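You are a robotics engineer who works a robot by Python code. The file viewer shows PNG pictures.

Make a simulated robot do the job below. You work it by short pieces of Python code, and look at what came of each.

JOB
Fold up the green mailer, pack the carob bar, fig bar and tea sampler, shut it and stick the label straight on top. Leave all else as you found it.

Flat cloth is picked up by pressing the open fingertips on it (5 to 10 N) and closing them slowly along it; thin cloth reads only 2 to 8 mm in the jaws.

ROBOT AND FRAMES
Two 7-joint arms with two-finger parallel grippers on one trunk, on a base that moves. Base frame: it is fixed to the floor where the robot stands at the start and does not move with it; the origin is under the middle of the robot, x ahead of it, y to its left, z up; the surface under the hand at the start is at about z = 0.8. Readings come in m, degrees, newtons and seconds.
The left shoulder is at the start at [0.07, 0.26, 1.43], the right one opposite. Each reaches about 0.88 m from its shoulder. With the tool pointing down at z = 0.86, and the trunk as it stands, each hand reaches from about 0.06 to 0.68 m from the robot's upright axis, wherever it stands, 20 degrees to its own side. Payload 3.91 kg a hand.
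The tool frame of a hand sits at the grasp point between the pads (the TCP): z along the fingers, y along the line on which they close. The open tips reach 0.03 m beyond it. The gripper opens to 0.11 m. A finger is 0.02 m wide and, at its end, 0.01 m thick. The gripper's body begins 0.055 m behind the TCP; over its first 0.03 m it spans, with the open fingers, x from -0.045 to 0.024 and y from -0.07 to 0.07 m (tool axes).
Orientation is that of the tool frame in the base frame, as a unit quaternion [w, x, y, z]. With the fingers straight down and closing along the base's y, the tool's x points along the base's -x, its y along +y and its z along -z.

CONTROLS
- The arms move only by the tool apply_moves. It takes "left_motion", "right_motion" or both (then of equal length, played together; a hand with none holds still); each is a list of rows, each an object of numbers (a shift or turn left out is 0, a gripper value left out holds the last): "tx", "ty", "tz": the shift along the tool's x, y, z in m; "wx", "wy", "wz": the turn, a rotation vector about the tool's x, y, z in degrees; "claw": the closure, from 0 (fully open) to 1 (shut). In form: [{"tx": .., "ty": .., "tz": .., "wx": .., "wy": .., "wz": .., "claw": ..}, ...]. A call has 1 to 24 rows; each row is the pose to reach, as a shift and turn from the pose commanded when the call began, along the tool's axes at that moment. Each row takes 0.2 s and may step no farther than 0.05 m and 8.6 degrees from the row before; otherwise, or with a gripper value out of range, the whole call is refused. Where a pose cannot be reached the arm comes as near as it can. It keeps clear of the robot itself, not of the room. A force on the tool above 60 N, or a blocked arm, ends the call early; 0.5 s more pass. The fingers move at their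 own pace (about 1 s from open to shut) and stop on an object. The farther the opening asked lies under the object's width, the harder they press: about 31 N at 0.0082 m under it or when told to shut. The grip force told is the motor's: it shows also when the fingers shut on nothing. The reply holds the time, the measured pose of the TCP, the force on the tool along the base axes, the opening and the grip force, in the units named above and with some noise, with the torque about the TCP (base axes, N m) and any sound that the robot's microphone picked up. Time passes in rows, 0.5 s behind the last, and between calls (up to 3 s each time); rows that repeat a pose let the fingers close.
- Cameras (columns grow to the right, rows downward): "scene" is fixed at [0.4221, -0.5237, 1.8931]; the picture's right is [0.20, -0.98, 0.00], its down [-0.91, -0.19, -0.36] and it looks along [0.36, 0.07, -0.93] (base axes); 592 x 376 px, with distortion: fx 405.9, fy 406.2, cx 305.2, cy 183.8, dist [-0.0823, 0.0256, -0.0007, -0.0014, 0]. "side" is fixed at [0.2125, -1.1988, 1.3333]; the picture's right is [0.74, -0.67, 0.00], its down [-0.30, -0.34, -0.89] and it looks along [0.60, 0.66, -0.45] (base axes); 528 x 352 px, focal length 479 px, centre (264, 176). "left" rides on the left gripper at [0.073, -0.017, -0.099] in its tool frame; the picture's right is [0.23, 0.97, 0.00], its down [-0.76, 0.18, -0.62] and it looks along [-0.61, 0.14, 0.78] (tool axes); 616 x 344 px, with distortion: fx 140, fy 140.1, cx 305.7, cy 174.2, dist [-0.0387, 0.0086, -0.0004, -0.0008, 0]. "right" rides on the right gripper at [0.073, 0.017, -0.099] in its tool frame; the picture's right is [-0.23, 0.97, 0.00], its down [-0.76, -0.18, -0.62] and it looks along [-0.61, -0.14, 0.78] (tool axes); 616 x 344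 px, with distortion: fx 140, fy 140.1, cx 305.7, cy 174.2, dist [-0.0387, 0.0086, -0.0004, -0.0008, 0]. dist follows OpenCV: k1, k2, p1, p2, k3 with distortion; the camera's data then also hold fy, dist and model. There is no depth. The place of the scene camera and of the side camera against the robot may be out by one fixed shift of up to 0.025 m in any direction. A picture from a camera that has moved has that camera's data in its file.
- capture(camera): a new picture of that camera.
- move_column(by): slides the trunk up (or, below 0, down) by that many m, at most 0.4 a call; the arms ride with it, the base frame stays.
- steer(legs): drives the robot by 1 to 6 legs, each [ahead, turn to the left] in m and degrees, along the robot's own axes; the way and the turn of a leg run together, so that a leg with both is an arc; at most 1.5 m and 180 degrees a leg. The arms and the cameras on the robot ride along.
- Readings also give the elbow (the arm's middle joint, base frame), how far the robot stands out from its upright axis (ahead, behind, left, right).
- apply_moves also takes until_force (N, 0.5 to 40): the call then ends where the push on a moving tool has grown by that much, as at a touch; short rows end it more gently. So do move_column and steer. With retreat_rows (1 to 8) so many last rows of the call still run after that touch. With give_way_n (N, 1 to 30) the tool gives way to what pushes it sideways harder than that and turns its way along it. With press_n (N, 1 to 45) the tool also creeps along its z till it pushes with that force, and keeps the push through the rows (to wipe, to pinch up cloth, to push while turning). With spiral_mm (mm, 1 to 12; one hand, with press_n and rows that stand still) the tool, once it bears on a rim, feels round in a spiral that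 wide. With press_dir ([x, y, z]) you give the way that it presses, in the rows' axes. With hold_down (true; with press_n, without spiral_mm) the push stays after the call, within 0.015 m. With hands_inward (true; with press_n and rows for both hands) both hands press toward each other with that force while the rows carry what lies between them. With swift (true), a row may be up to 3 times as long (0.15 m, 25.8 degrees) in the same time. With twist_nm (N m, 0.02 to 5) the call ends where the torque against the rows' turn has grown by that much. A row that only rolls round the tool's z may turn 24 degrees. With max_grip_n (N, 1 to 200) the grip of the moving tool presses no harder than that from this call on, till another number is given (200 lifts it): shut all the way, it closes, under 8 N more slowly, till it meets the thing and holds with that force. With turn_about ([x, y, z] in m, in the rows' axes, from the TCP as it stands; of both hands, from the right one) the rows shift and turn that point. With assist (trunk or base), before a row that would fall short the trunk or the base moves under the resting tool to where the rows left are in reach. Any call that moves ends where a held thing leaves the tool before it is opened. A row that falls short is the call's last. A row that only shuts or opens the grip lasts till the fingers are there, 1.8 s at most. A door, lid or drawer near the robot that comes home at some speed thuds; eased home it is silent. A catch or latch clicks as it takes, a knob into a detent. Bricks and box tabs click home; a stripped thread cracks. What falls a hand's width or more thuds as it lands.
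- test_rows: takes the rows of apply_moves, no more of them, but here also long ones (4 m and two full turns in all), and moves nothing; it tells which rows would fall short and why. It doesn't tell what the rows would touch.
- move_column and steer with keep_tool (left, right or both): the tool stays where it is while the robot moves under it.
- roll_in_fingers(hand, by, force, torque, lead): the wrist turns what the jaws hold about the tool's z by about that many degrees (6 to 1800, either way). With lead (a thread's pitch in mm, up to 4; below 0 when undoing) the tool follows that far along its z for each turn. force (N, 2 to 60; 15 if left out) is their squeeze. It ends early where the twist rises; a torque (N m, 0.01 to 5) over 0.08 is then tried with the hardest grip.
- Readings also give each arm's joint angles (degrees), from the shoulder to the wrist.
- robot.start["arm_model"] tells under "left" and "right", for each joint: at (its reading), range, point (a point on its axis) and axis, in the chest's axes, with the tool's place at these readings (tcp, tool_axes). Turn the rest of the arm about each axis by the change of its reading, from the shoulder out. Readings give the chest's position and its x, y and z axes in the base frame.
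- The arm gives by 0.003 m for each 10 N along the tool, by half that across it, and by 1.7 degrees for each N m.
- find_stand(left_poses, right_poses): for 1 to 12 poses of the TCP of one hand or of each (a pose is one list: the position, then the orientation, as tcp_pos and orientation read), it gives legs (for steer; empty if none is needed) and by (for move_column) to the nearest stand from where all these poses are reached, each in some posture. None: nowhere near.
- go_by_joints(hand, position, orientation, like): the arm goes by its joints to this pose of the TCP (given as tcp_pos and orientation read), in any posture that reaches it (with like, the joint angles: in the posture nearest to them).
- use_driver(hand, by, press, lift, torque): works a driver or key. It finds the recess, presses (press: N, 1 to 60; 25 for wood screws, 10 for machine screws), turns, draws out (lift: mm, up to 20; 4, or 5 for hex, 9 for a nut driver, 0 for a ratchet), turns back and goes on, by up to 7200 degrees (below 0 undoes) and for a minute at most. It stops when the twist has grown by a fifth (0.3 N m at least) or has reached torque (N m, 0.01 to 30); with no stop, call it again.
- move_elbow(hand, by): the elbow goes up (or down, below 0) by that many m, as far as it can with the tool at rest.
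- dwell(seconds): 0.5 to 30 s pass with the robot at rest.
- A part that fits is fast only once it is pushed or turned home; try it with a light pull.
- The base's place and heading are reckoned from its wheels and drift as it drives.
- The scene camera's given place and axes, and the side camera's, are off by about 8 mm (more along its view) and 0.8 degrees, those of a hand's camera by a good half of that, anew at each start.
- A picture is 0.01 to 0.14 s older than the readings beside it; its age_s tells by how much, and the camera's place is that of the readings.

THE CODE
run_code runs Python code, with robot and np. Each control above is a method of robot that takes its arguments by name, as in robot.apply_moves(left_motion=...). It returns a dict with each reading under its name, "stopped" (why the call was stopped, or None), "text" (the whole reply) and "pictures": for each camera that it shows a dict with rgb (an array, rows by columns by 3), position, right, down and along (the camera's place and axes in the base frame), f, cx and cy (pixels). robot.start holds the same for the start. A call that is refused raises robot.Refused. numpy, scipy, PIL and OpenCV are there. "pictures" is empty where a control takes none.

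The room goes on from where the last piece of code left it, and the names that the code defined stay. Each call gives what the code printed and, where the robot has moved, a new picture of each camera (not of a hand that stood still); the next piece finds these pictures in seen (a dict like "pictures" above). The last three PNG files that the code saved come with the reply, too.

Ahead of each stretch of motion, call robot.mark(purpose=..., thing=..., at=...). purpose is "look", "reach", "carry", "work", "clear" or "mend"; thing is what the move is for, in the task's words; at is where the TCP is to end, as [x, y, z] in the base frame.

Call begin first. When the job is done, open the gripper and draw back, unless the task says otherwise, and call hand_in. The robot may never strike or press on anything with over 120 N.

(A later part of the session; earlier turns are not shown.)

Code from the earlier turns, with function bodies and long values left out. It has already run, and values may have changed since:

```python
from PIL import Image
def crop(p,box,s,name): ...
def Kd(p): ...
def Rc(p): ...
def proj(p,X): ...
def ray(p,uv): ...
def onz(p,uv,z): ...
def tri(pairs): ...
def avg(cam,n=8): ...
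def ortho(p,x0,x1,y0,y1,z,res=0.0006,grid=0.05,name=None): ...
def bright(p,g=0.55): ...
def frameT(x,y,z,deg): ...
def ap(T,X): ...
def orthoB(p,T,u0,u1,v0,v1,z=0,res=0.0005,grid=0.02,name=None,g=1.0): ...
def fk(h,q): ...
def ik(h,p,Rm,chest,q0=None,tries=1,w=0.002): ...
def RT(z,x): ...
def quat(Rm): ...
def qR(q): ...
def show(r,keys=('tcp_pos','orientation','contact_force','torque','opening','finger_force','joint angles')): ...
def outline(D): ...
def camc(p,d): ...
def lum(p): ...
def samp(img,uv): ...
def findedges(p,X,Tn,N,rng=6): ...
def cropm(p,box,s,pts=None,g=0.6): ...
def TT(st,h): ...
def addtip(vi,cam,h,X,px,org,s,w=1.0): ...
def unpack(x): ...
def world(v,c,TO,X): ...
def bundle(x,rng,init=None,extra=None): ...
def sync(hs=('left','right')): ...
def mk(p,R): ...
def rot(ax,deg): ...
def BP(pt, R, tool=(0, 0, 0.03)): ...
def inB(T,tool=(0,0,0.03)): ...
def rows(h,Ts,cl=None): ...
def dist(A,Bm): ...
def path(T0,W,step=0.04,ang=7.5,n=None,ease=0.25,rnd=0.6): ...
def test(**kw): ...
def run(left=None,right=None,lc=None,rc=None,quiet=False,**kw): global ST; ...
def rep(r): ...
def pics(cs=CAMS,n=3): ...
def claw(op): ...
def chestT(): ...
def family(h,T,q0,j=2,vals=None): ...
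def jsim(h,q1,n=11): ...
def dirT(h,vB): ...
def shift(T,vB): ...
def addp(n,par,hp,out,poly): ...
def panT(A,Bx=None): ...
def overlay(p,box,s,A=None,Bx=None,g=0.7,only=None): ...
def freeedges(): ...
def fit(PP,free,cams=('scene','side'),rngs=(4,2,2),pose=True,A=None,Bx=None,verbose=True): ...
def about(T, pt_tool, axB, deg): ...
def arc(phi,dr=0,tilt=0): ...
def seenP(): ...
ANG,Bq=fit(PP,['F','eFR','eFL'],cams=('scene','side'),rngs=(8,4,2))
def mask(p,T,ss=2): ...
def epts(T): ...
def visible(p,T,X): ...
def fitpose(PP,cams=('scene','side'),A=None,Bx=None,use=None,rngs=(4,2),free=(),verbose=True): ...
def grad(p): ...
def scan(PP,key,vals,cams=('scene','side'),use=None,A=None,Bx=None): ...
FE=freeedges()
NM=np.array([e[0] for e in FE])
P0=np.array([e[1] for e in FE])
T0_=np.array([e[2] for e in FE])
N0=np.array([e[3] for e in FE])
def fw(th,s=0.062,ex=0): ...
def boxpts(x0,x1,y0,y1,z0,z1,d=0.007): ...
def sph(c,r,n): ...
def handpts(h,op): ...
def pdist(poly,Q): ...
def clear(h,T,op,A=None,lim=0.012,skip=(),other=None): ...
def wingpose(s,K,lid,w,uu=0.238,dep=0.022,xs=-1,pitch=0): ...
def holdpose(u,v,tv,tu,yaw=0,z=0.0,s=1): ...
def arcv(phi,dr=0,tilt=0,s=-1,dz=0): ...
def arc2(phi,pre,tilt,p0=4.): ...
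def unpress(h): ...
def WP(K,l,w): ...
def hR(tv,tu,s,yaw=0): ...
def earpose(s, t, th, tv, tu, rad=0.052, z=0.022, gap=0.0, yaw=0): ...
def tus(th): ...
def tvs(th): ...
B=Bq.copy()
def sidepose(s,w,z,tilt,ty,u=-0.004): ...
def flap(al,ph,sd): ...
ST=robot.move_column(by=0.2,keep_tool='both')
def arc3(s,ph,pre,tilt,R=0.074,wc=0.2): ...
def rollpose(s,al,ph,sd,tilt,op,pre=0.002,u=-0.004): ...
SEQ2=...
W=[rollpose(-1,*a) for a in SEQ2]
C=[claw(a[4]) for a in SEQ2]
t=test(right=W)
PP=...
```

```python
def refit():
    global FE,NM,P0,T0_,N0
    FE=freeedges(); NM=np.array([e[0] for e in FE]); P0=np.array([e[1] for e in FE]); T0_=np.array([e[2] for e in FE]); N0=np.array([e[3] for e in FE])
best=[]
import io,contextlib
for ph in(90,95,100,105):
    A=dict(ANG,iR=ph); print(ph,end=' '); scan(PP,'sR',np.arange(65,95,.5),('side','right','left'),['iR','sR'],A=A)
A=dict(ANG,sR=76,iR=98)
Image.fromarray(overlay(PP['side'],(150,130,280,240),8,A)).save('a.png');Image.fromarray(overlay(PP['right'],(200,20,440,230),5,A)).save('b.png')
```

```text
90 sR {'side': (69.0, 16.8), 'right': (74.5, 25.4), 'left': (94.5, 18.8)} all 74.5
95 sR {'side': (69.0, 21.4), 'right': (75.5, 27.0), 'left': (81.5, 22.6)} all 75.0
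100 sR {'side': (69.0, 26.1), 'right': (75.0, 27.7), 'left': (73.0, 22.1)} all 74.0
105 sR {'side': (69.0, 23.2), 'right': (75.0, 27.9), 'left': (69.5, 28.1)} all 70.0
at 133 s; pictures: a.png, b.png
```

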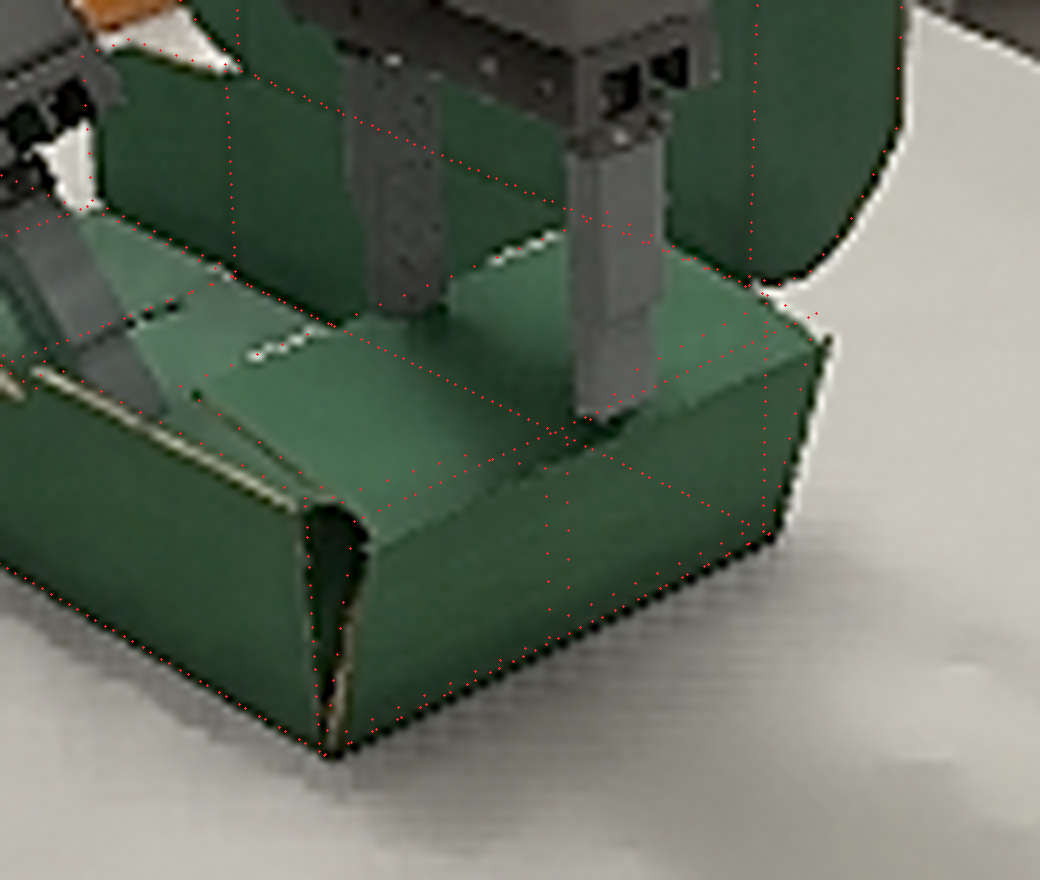

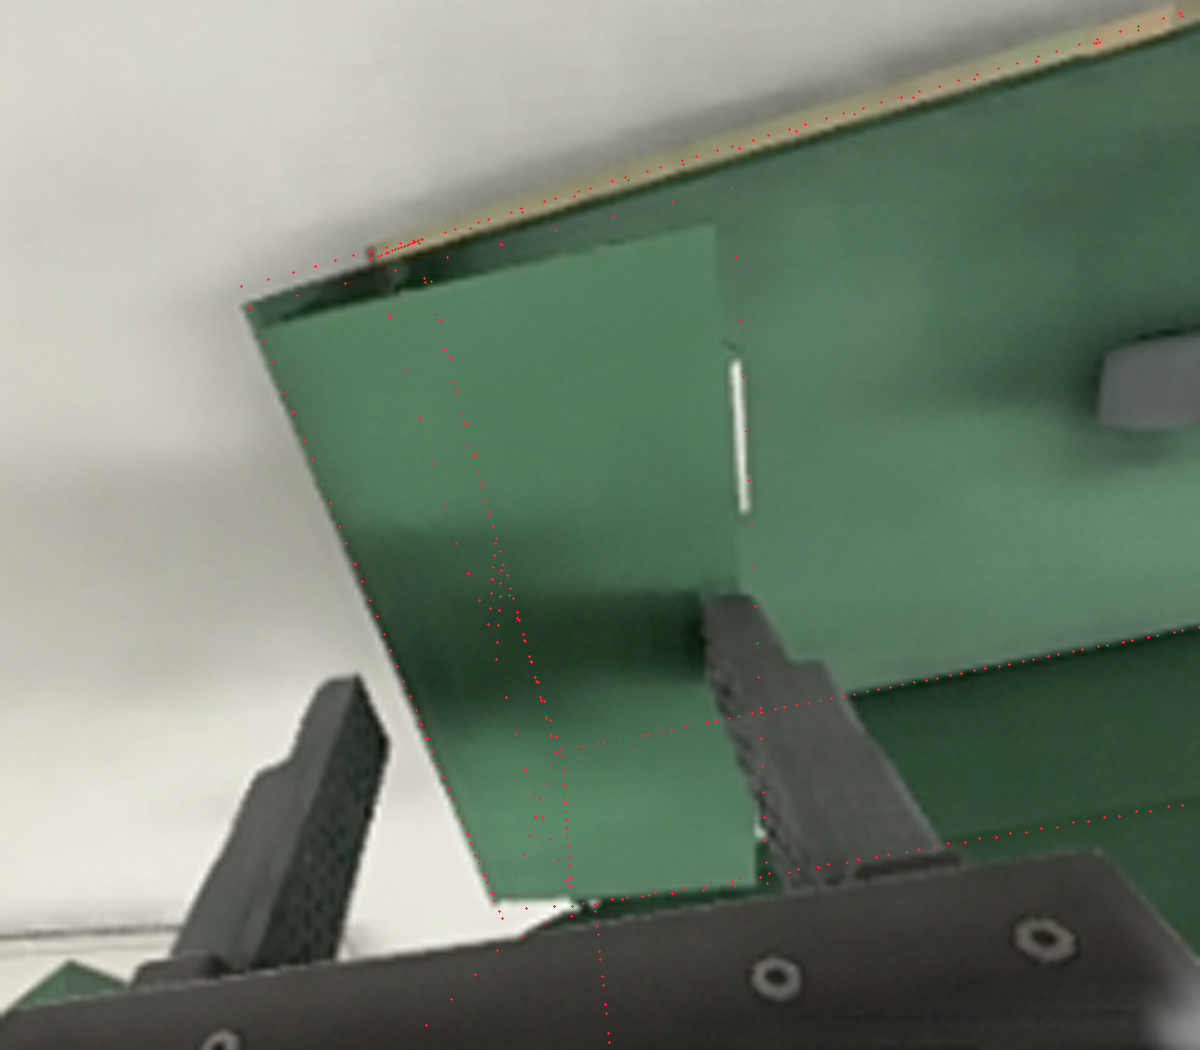

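```python
def twopad(s,pi,po,u=-0.004):
    pi=np.array(pi);po=np.array(po); d=po-pi; op=np.linalg.norm(d); m=(pi+po)/2
    return BP([u,s*m[0],m[1]],hR(np.degrees(np.arctan2(-d[1],d[0])),0,s)),op
L=[((0.0755,0.085),(0.151,0.081)),((0.077,0.085),(0.153,0.071)),((0.078,0.084),(0.153,0.062)),((0.078,0.084),(0.146,0.062)),((0.077,0.083),(0.138,0.063)),((0.076,0.082),(0.130,0.064)),((0.075,0.079),(0.125,0.063)),((0.074,0.077),(0.1235,0.062))]
WW=[twopad(-1,*a) for a in L]; W=[a[0] for a in WW]; C=[claw(a[1]) for a in WW]
robot.mark(purpose='work',thing='green mailer',at=W[-1][:3,3].tolist())
r=run(right=W,rc=C); ANG.update(sR=89,iR=92)
PP=pics(n=1); Image.fromarray(overlay(PP['side'],(150,130,280,240),7)).save('a.png');Image.fromarray(overlay(PP['left'],(60,20,360,220),4)).save('b.png');Image.fromarray(overlay(PP['right'],(200,20,440,230),4)).save('c.png')
```

```text
t 135.3 stopped: None ["right joints allow a turn about the tool's z of: [30.0, -330.0]"]
  left tipB [-8.6 56.2  3.7] F_B [-3.3  3.9 25.1] Tq [-0.11, 0.18, -0.03] op 0.0 g 24.6 err [ 0.4  0.1 -0.1] 0.2 q [ 42  24 -87  81 -31 -20 119]
  right tipB [ -2.1 -99.   68.8] F_B [ 0.1 -1.   1.5] Tq [0.02, 0.0, 0.02] op 0.0523 g 0.4 err [ 1.8 -0.4 -0.7] 0.4 q [  70   24 -114   88  -43   -8  147]
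at 135 s; pictures: scene, right, side, a.png, b.png, c.png
```

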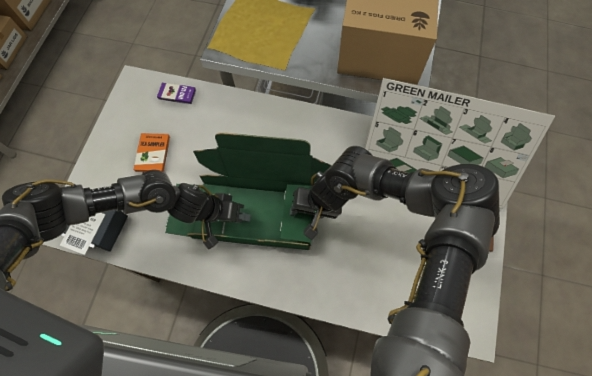

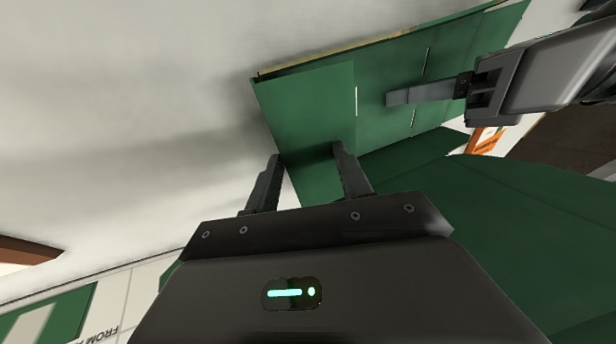

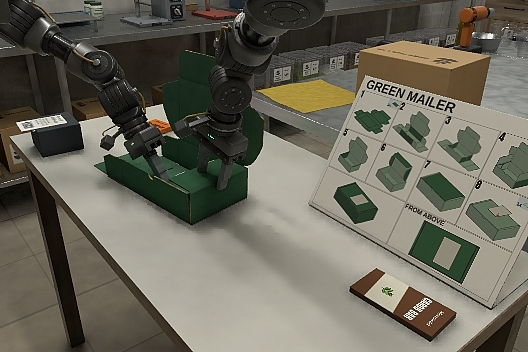

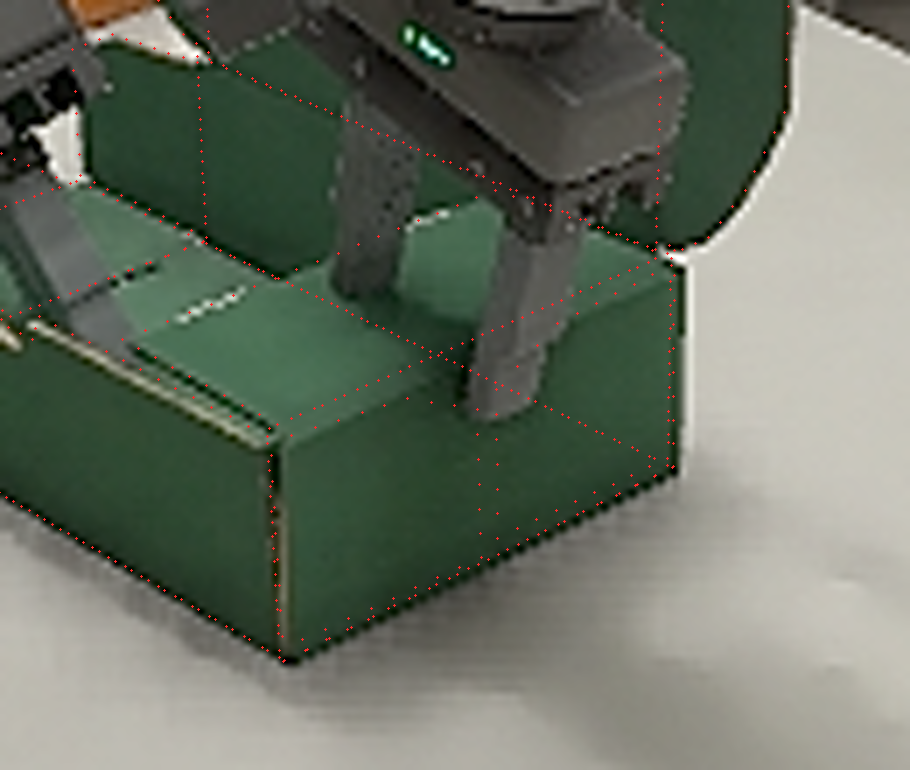

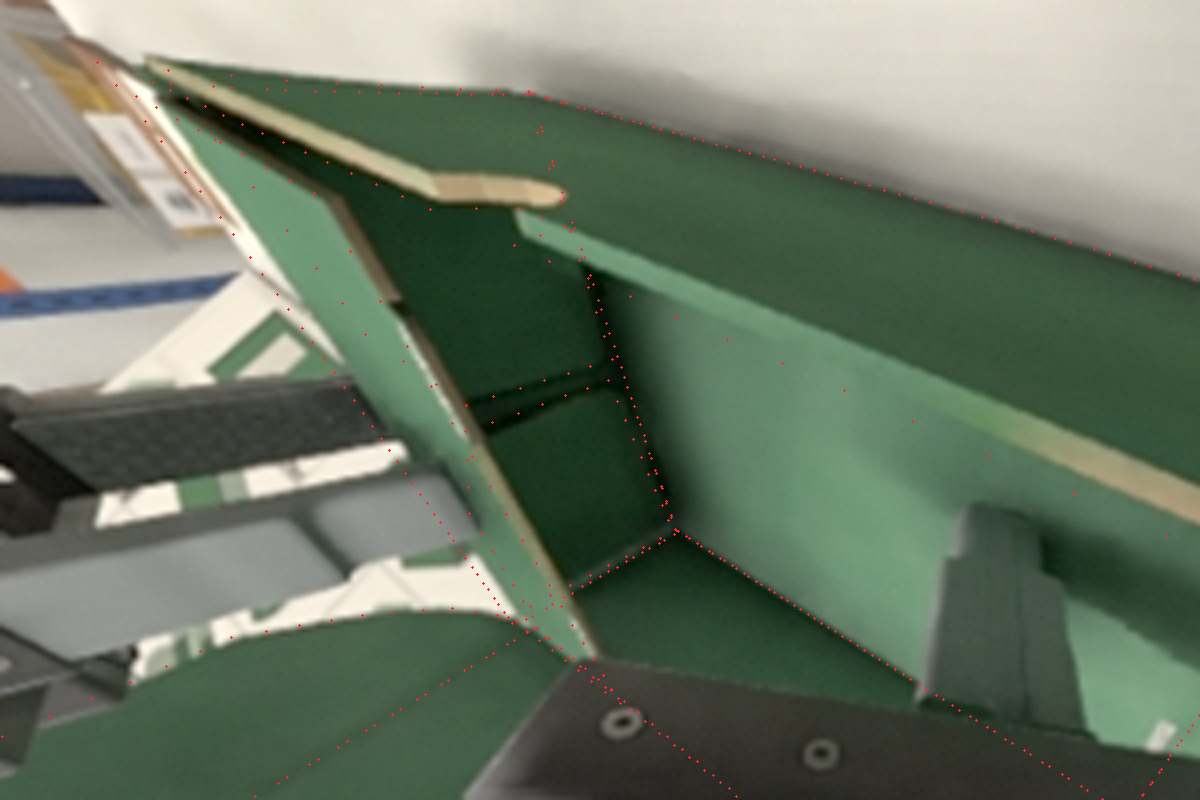

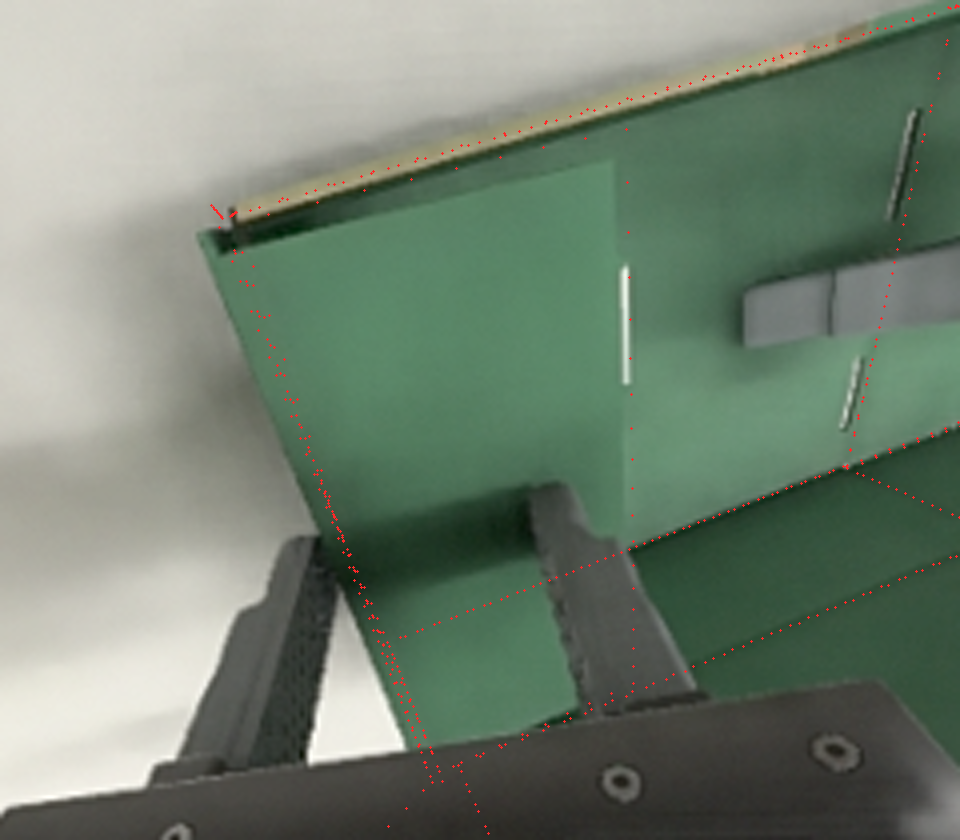

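```python
def rollseq():
    L=[]
    for ph,tl,sd in((103,14,.048),(113,11,.048),(124,8,.049),(135,5,.050),(146,3,.051),(156,1,.052),(165,0,.053),(172,0,.054)):
        a=np.radians(ph-90); pi=np.array([0.119-sd*np.cos(a)-0.002*np.sin(a),0.074-sd*np.sin(a)+0.002*np.cos(a)-0.001*np.cos(a)])
        L.append((pi,(0.1235,pi[1]-(0.1235-pi[0])*np.tan(np.radians(tl)))))
    return L
WW=[twopad(-1,*a) for a in rollseq()]; W=[a[0] for a in WW]; C=[claw(a[1]) for a in WW]
print(np.round([a[1] for a in WW],3),clear('right',W[-1],.012,dict(ANG,iR=172),skip=(('f+','iR'),('f-','sR')),other=('left',TT(ST,'left'),0)))
Tq=BP([-0.004,-0.119,0.019],hR(0,0,-1))
t=test(right=W+[Tq])
robot.mark(purpose='work',thing='green mailer',at=Tq[:3,3].tolist())
r=run(right=W+[Tq],rc=C+[1.0],max_grip_n=18); ANG.update(sR=90,iR=179)
PP=pics(n=1); Image.fromarray(cropm(PP['side'],(150,130,280,240),7)).save('a.png');Image.fromarray(cropm(PP['left'],(60,20,360,220),4)).save('b.png');Image.fromarray(cropm(PP['right'],(200,20,440,230),4)).save('c.png')
```

```text
[0.053 0.05  0.047 0.041 0.035 0.027 0.02  0.014] [('f+', 'eFR', 11), ('f+', 'eKR', 11), ('f+', 'sR', 11), ('f-', 'eFR', 0), ('f-', 'eKR', 0), ('f-', 'iR', 0)]
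every row is in reach
t 137.5 stopped: None ["right joints allow a turn about the tool's z of: [50.0, -340.0]"]
  left tipB [-8.6 56.2  3.9] F_B [ 1.3  0.3 23.4] Tq [-0.22, 0.03, 0.02] op 0.0 g 24.5 err [ 0.2  0.2 -0.1] 0.6 q [ 42  24 -87  81 -30 -20 119]
  right tipB [  -2.1 -110.8   27.3] F_B [-3.3 11.3 19.1] Tq [0.46, 0.06, 0.09] op 0.0231 g 17.2 err [1.9 7.4 8.3] 1.5 q [  68   13 -117   77  -53  -13  152]
at 138 s; pictures: scene, right, side, a.png, b.png, c.png
```

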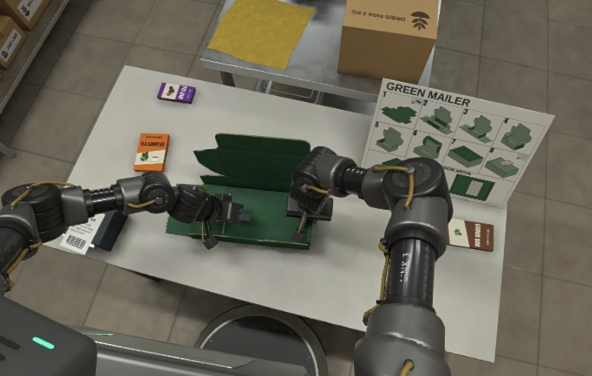

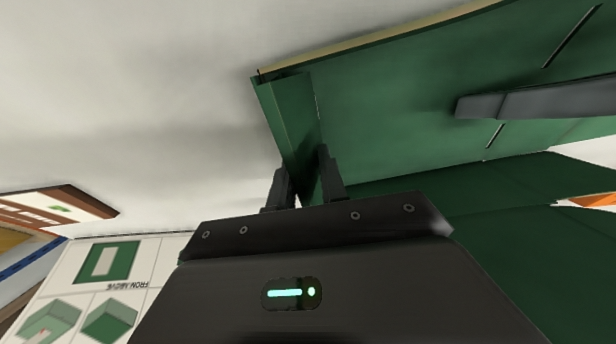

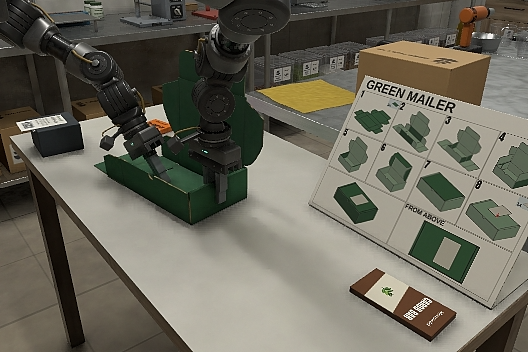

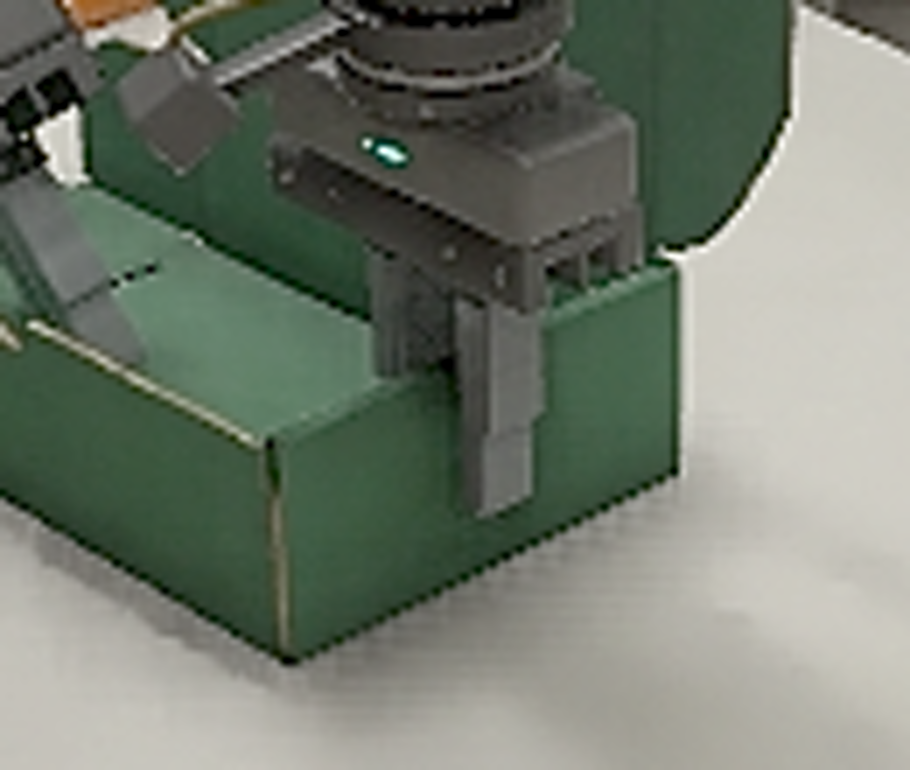

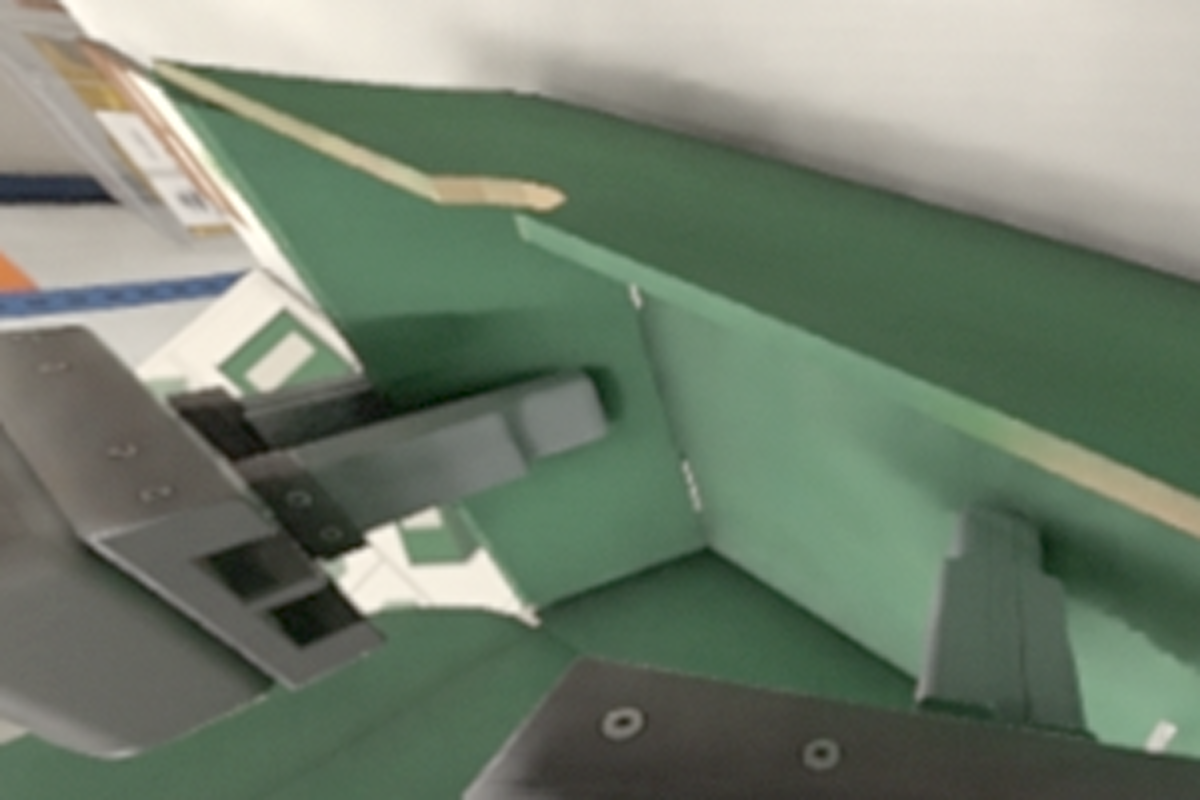

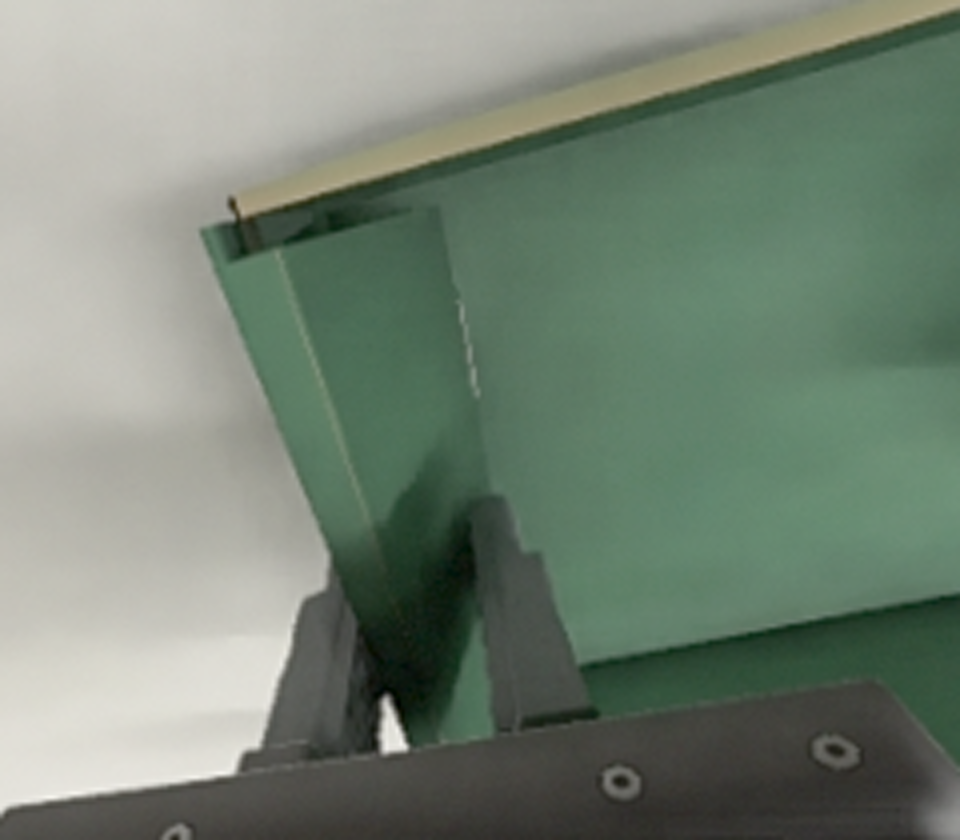

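```python
W=[BP([-0.004,v,z],hR(0,0,-1)) for v,z in((-0.117,0.024),(-0.116,0.028),(-0.117,0.030))]
robot.mark(purpose='work',thing='green mailer',at=W[-1][:3,3].tolist())
r=run(right=W,rc=1.0,max_grip_n=22)
PP=pics(n=1); Image.fromarray(cropm(PP['side'],(150,130,280,240),7)).save('a.png');Image.fromarray(cropm(PP['left'],(60,20,360,220),4)).save('b.png');Image.fromarray(cropm(PP['right'],(200,20,440,230),4)).save('c.png')
```

```text
t 138.5 stopped: None ["right joints allow a turn about the tool's z of: [40.0, -340.0]"]
  left tipB [-8.5 56.1  3.8] F_B [-1.8  1.1 27.4] Tq [-0.19, 0.17, -0.03] op 0.0 g 24.0 err [ 0.4  0.1 -0.1] 0.5 q [ 42  24 -87  81 -31 -20 119]
  right tipB [  -3.1 -110.8   27.6] F_B [ 0.  12.7 -7.5] Tq [0.45, -0.06, -0.01] op 0.0229 g 16.2 err [ 0.8  5.6 -2.4] 1.3 q [  68   13 -117   78  -54  -14  153]
at 139 s; pictures: scene, side, a.png, b.png, c.png
```

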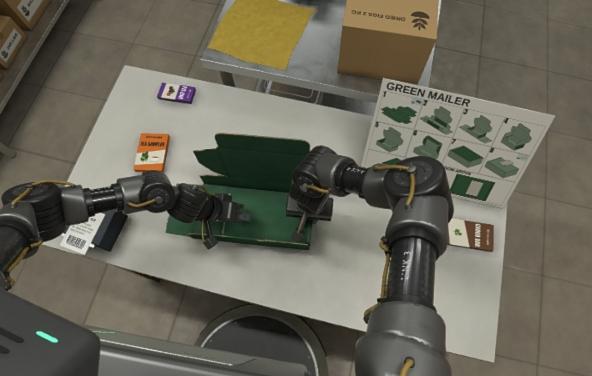

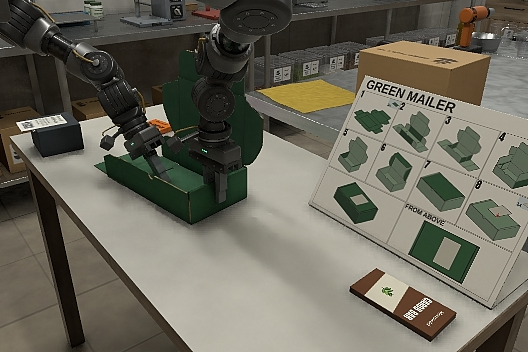

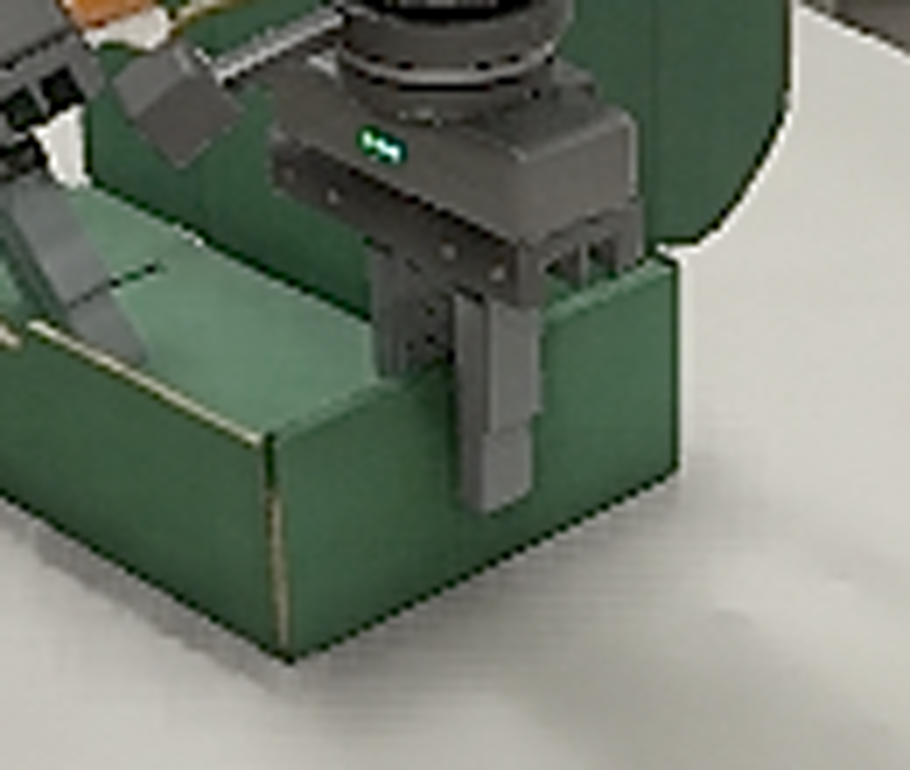

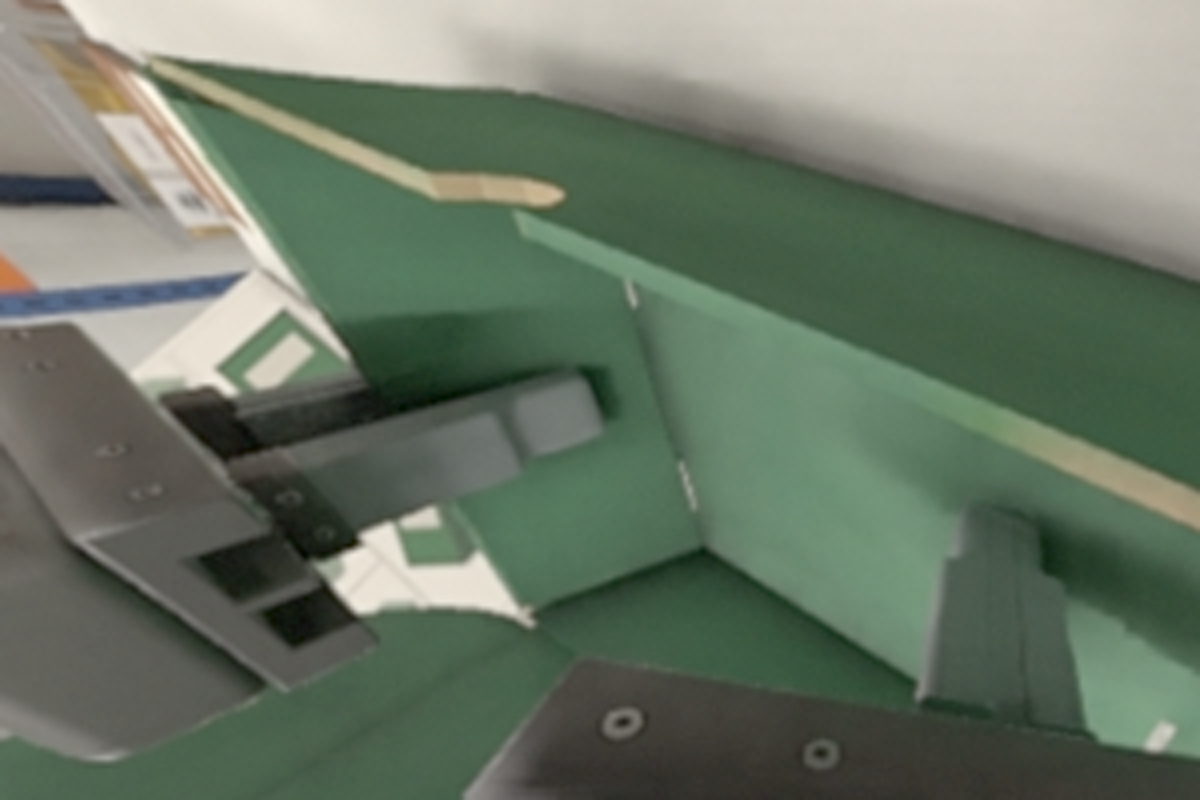

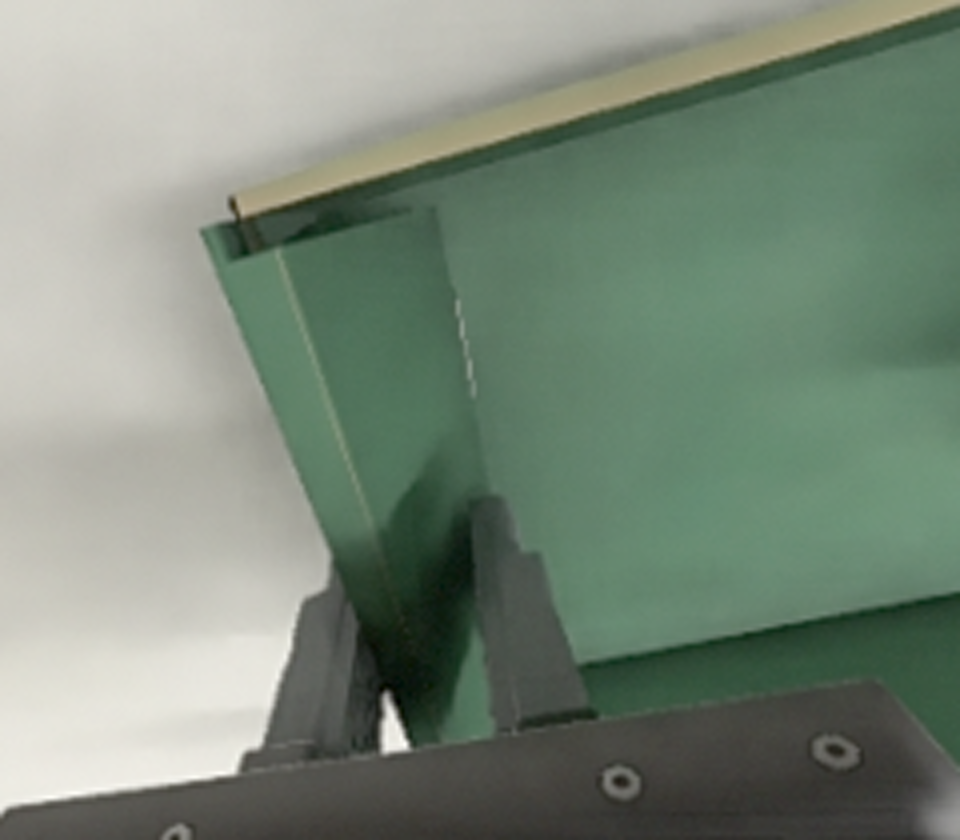

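```python
print(ST['text'])
PP=pics(n=2)
Image.fromarray(cropm(PP['right'],(240,55,340,135),12,g=0.5)).save('a.png')
Image.fromarray(cropm(PP['left'],(85,25,255,185),7,g=0.5)).save('b.png')
Image.fromarray(cropm(PP['side'],(175,155,255,230),12,g=0.5)).save('c.png')
Bi=np.linalg.inv(B)
print([(ap(Bi,PP[c]['position'])*1000).round(0) for c in('left','right')])
```

```text
clock: 138.5
left_tcp_pos: [0.6944, -0.2968, 0.8305]
left_orientation: [0.095, -0.013, 0.959, -0.268]
left_contact_force: [-1.9, 0.9, 27.4]
left_still pressing with: 26
left_torque: [-0.19, 0.17, -0.03]
left_opening: 0.0
left_finger_force: 24.0
left_joint angles: [41.9, 24.1, -86.7, 81.1, -30.9, -19.7, 118.9]
left_elbow: [0.544, 0.0287, 1.1464]
right_tcp_pos: [0.7217, -0.4783, 0.8591]
right_orientation: [0.0, -0.045, 0.999, 0.011]
right_contact_force: [-1.2, 12.6, -7.5]
right_torque: [0.45, -0.06, -0.01]
right_opening: 0.0229
right_finger_force: 16.2
right_joint angles: [68.2, 12.8, -116.7, 78.0, -53.8, -13.9, 152.7]
right_elbow: [0.6733, -0.6691, 1.26]
right joints allow a turn about the tool's z of: [40.0, -340.0]
trunk travel left (down, up): [-0.921, 0.019]
robot x, y, heading: [0.2484, -0.3721, 2.5]
stands out: [0.547, 0.284, 0.459, 0.396]
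chest position: [0.245, -0.3712, 1.4124]
chest axes: [[0.9991, 0.0428, 0.0017], [-0.0428, 0.9991, -0.0014], [-0.0018, 0.0013, 1.0]]
[array([-103.,  108.,  111.]), array([-76., -98., 155.])]
at 139 s; pictures: a.png, b.png, c.png
```

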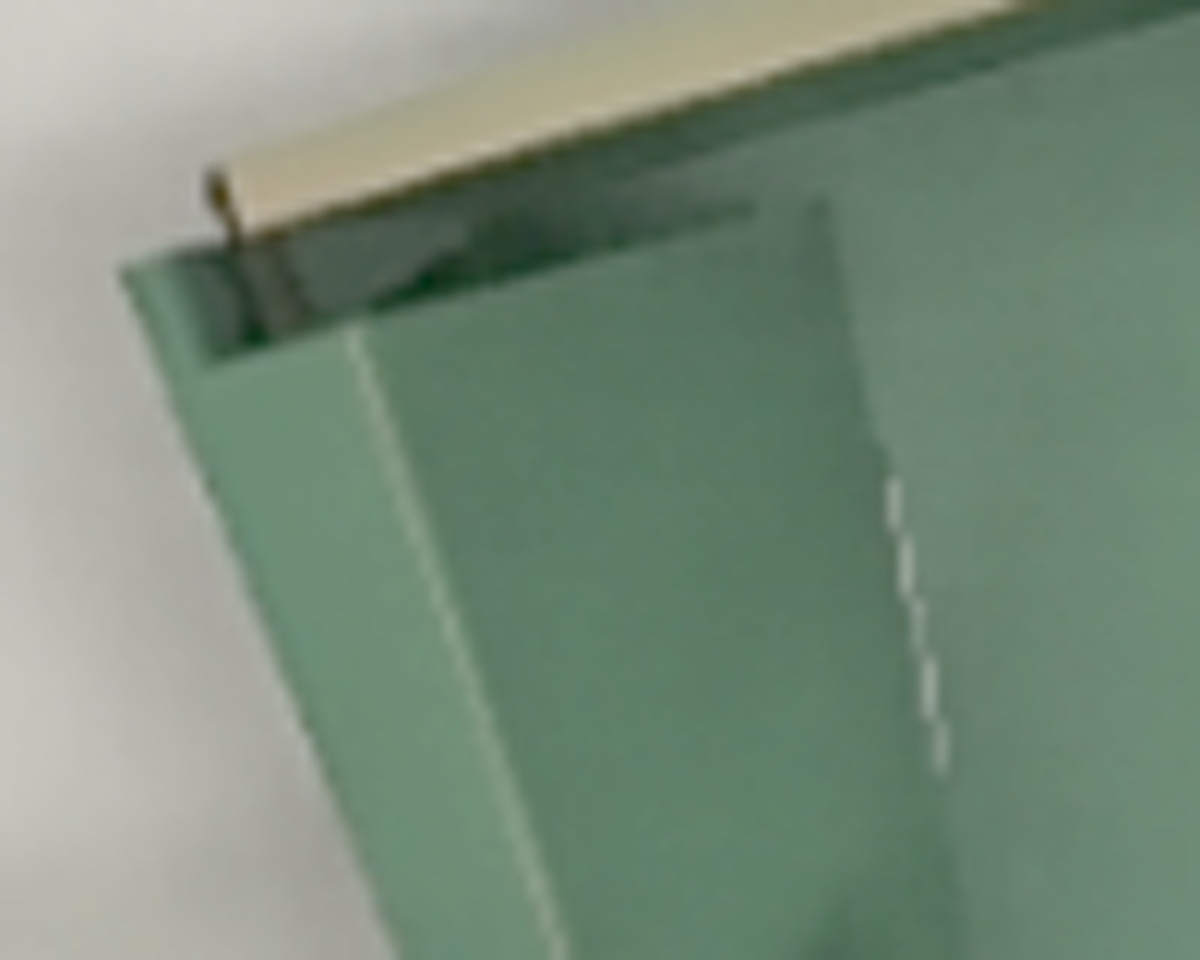

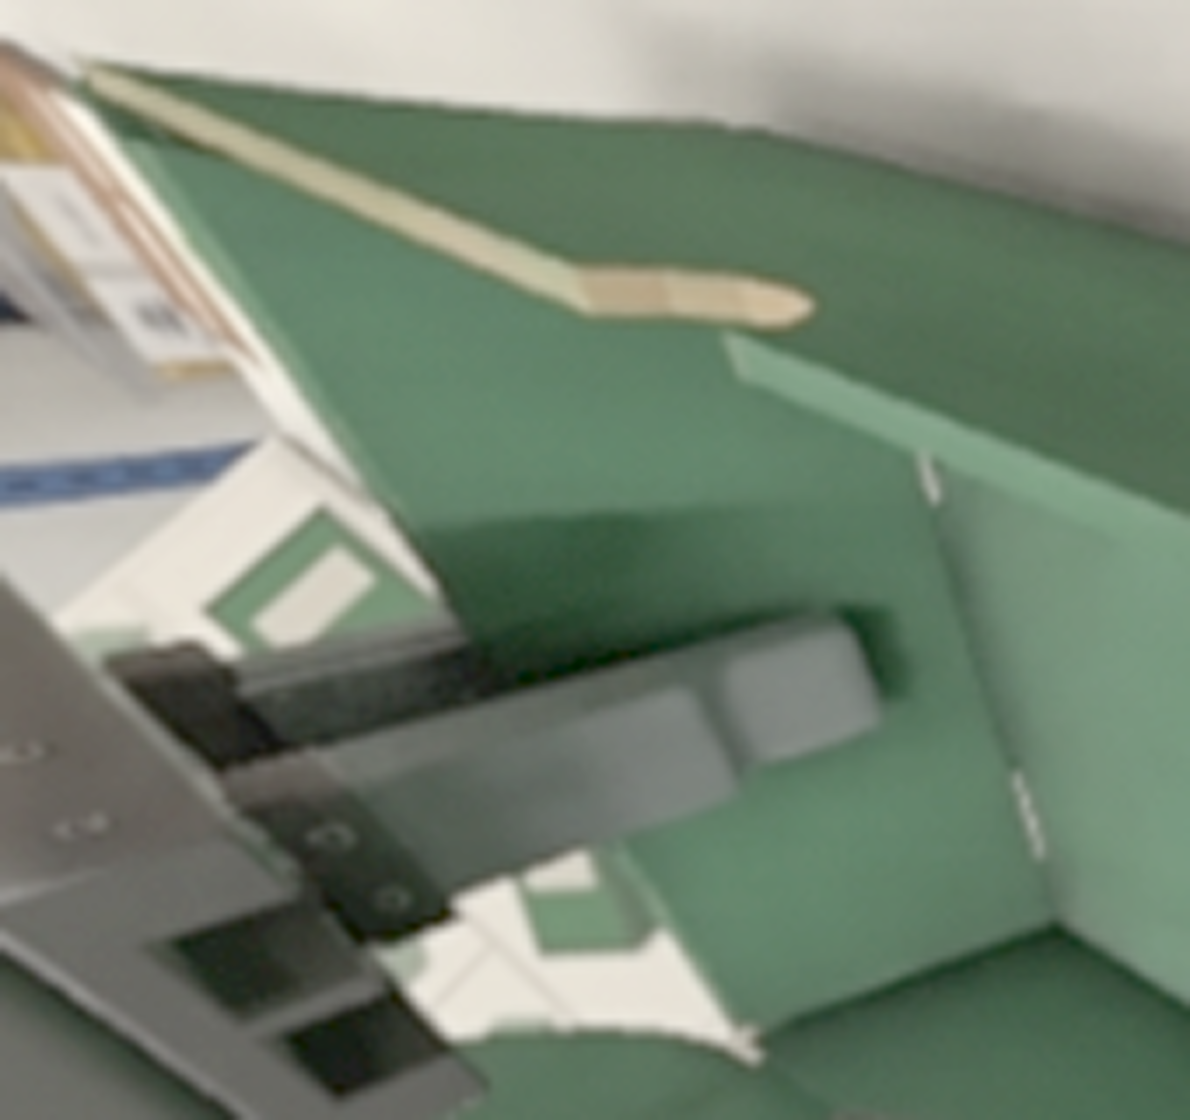

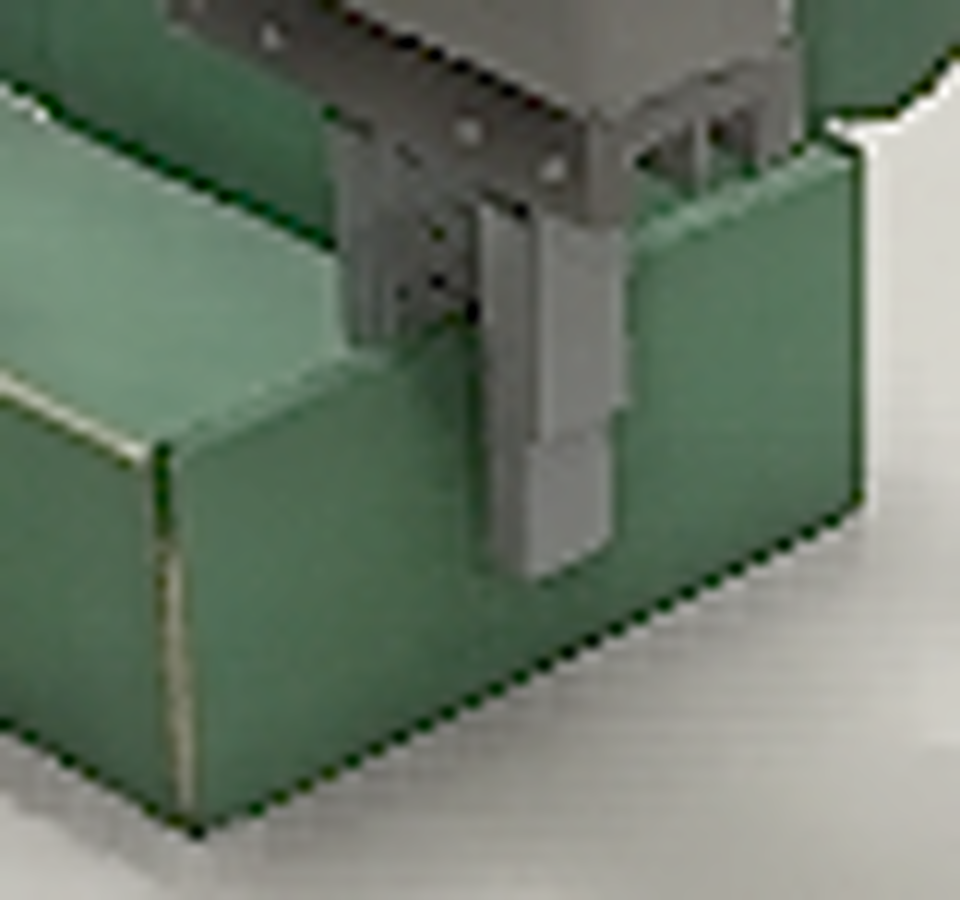

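```python
pr=lambda a:np.array([240,55])+np.array(a)/12-.5
pl=lambda a:np.array([85,25])+np.array(a)/7-.5
def triB(pairs):
    X,e=tri(pairs); return (ap(Bi,X)*1000).round(1),np.round(np.array(e)*1000,1)
print('tab end',triB([(PP['right'],pr((943,772))),(PP['left'],pl((936,502)))]))
def onu(p,uv,u):
    o=ap(Bi,p['position']); d=ray(p,uv)[0]@B[:3,:3]; return ((o+d*(u-o[0])/d[0])*1000).round(1)
def onzB(p,uv,z): return (ap(Bi,onz(p,uv,B[2,3]+z)[0])*1000).round(1)
for n,a in(('outer top',(120,268)),('spine start',(207,368)),('tan line',(352,332)),('ear L',(250,290)),('ear R',(300,290)),('front wall corner',(212,180))): print(n,[onzB(PP['right'],pr(a),z) for z in(0.070,0.076)])
print('bottom corner',[onzB(PP['right'],pr((828,200)),z) for z in(0,0.005)])
print('tab L',[onzB(PP['left'],pl((1030,815)),z) for z in(0,0.003,0.006)])
print('far corner L',[onu(PP['left'],pl((1055,925)),u) for u in(0.072,0.078)])
print('top far L',[onu(PP['left'],pl((760,1045)),u) for u in(0.075,)])
```

```text
tab end (array([-28.3, -93.2,   2.9]), array([0.6, 0.6]))
outer top [array([ -77.8, -124.9,   70. ]), array([ -77.6, -123. ,   76. ])]
spine start [array([ -73.5, -122.9,   70. ]), array([ -73.7, -121.2,   76. ])]
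tan line [array([ -73.2, -116.4,   70. ]), array([ -73.4, -115.1,   76. ])]
ear L [array([ -75.7, -120. ,   70. ]), array([ -75.7, -118.4,   76. ])]
ear R [array([ -75.2, -117.9,   70. ]), array([ -75.2, -116.5,   76. ])]
front wall corner [array([ -79.6, -119.9,   70. ]), array([ -79.3, -118.3,   76. ])]
bottom corner [array([-70.4, -93.6,   0. ]), array([-70.6, -93.8,   5. ])]
tab L [array([ 44.9, -98.1,   0. ]), array([ 40.9, -92.5,   3. ]), array([ 36.9, -86.9,   6. ])]
far corner L [array([ 72. , -90.5,   6.2]), array([ 78. , -97.3,   2.6])]
top far L [array([  75. , -107.7,   72.9])]
at 139 s; pictures: none, as the robot has not moved
```

```python
W=[BP([-0.004,v,z],hR(0,0,-1)) for v,z in((-0.1165,0.030),(-0.117,0.0295),(-0.1175,0.029))]
robot.mark(purpose='work',thing='green mailer',at=W[-1][:3,3].tolist())
r=run(right=W,rc=1.0,max_grip_n=200)
PP=pics(n=1); Image.fromarray(cropm(PP['left'],(60,20,360,220),4)).save('b.png');Image.fromarray(cropm(PP['right'],(240,55,340,135),10,g=0.5)).save('c.png')
```

```text
t 139.9 stopped: None ["right joints allow a turn about the tool's z of: [40.0, -340.0]"]
  left tipB [-8.6 55.7  3.8] F_B [-0.9  1.8 25.6] Tq [-0.13, 0.13, -0.05] op 0.0 g 24.0 err [ 0.3 -0.3 -0.1] 0.4 q [ 42  24 -87  81 -31 -20 119]
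  right tipB [  -3.1 -116.2   29.7] F_B [-2.7  4.7  4.1] Tq [0.56, -0.06, -0.04] op 0.0146 g 24.5 err [1.  0.6 0.7] 1.3 q [  68   13 -117   78  -54  -14  152]
at 140 s; pictures: scene, right, side, b.png, c.png
```

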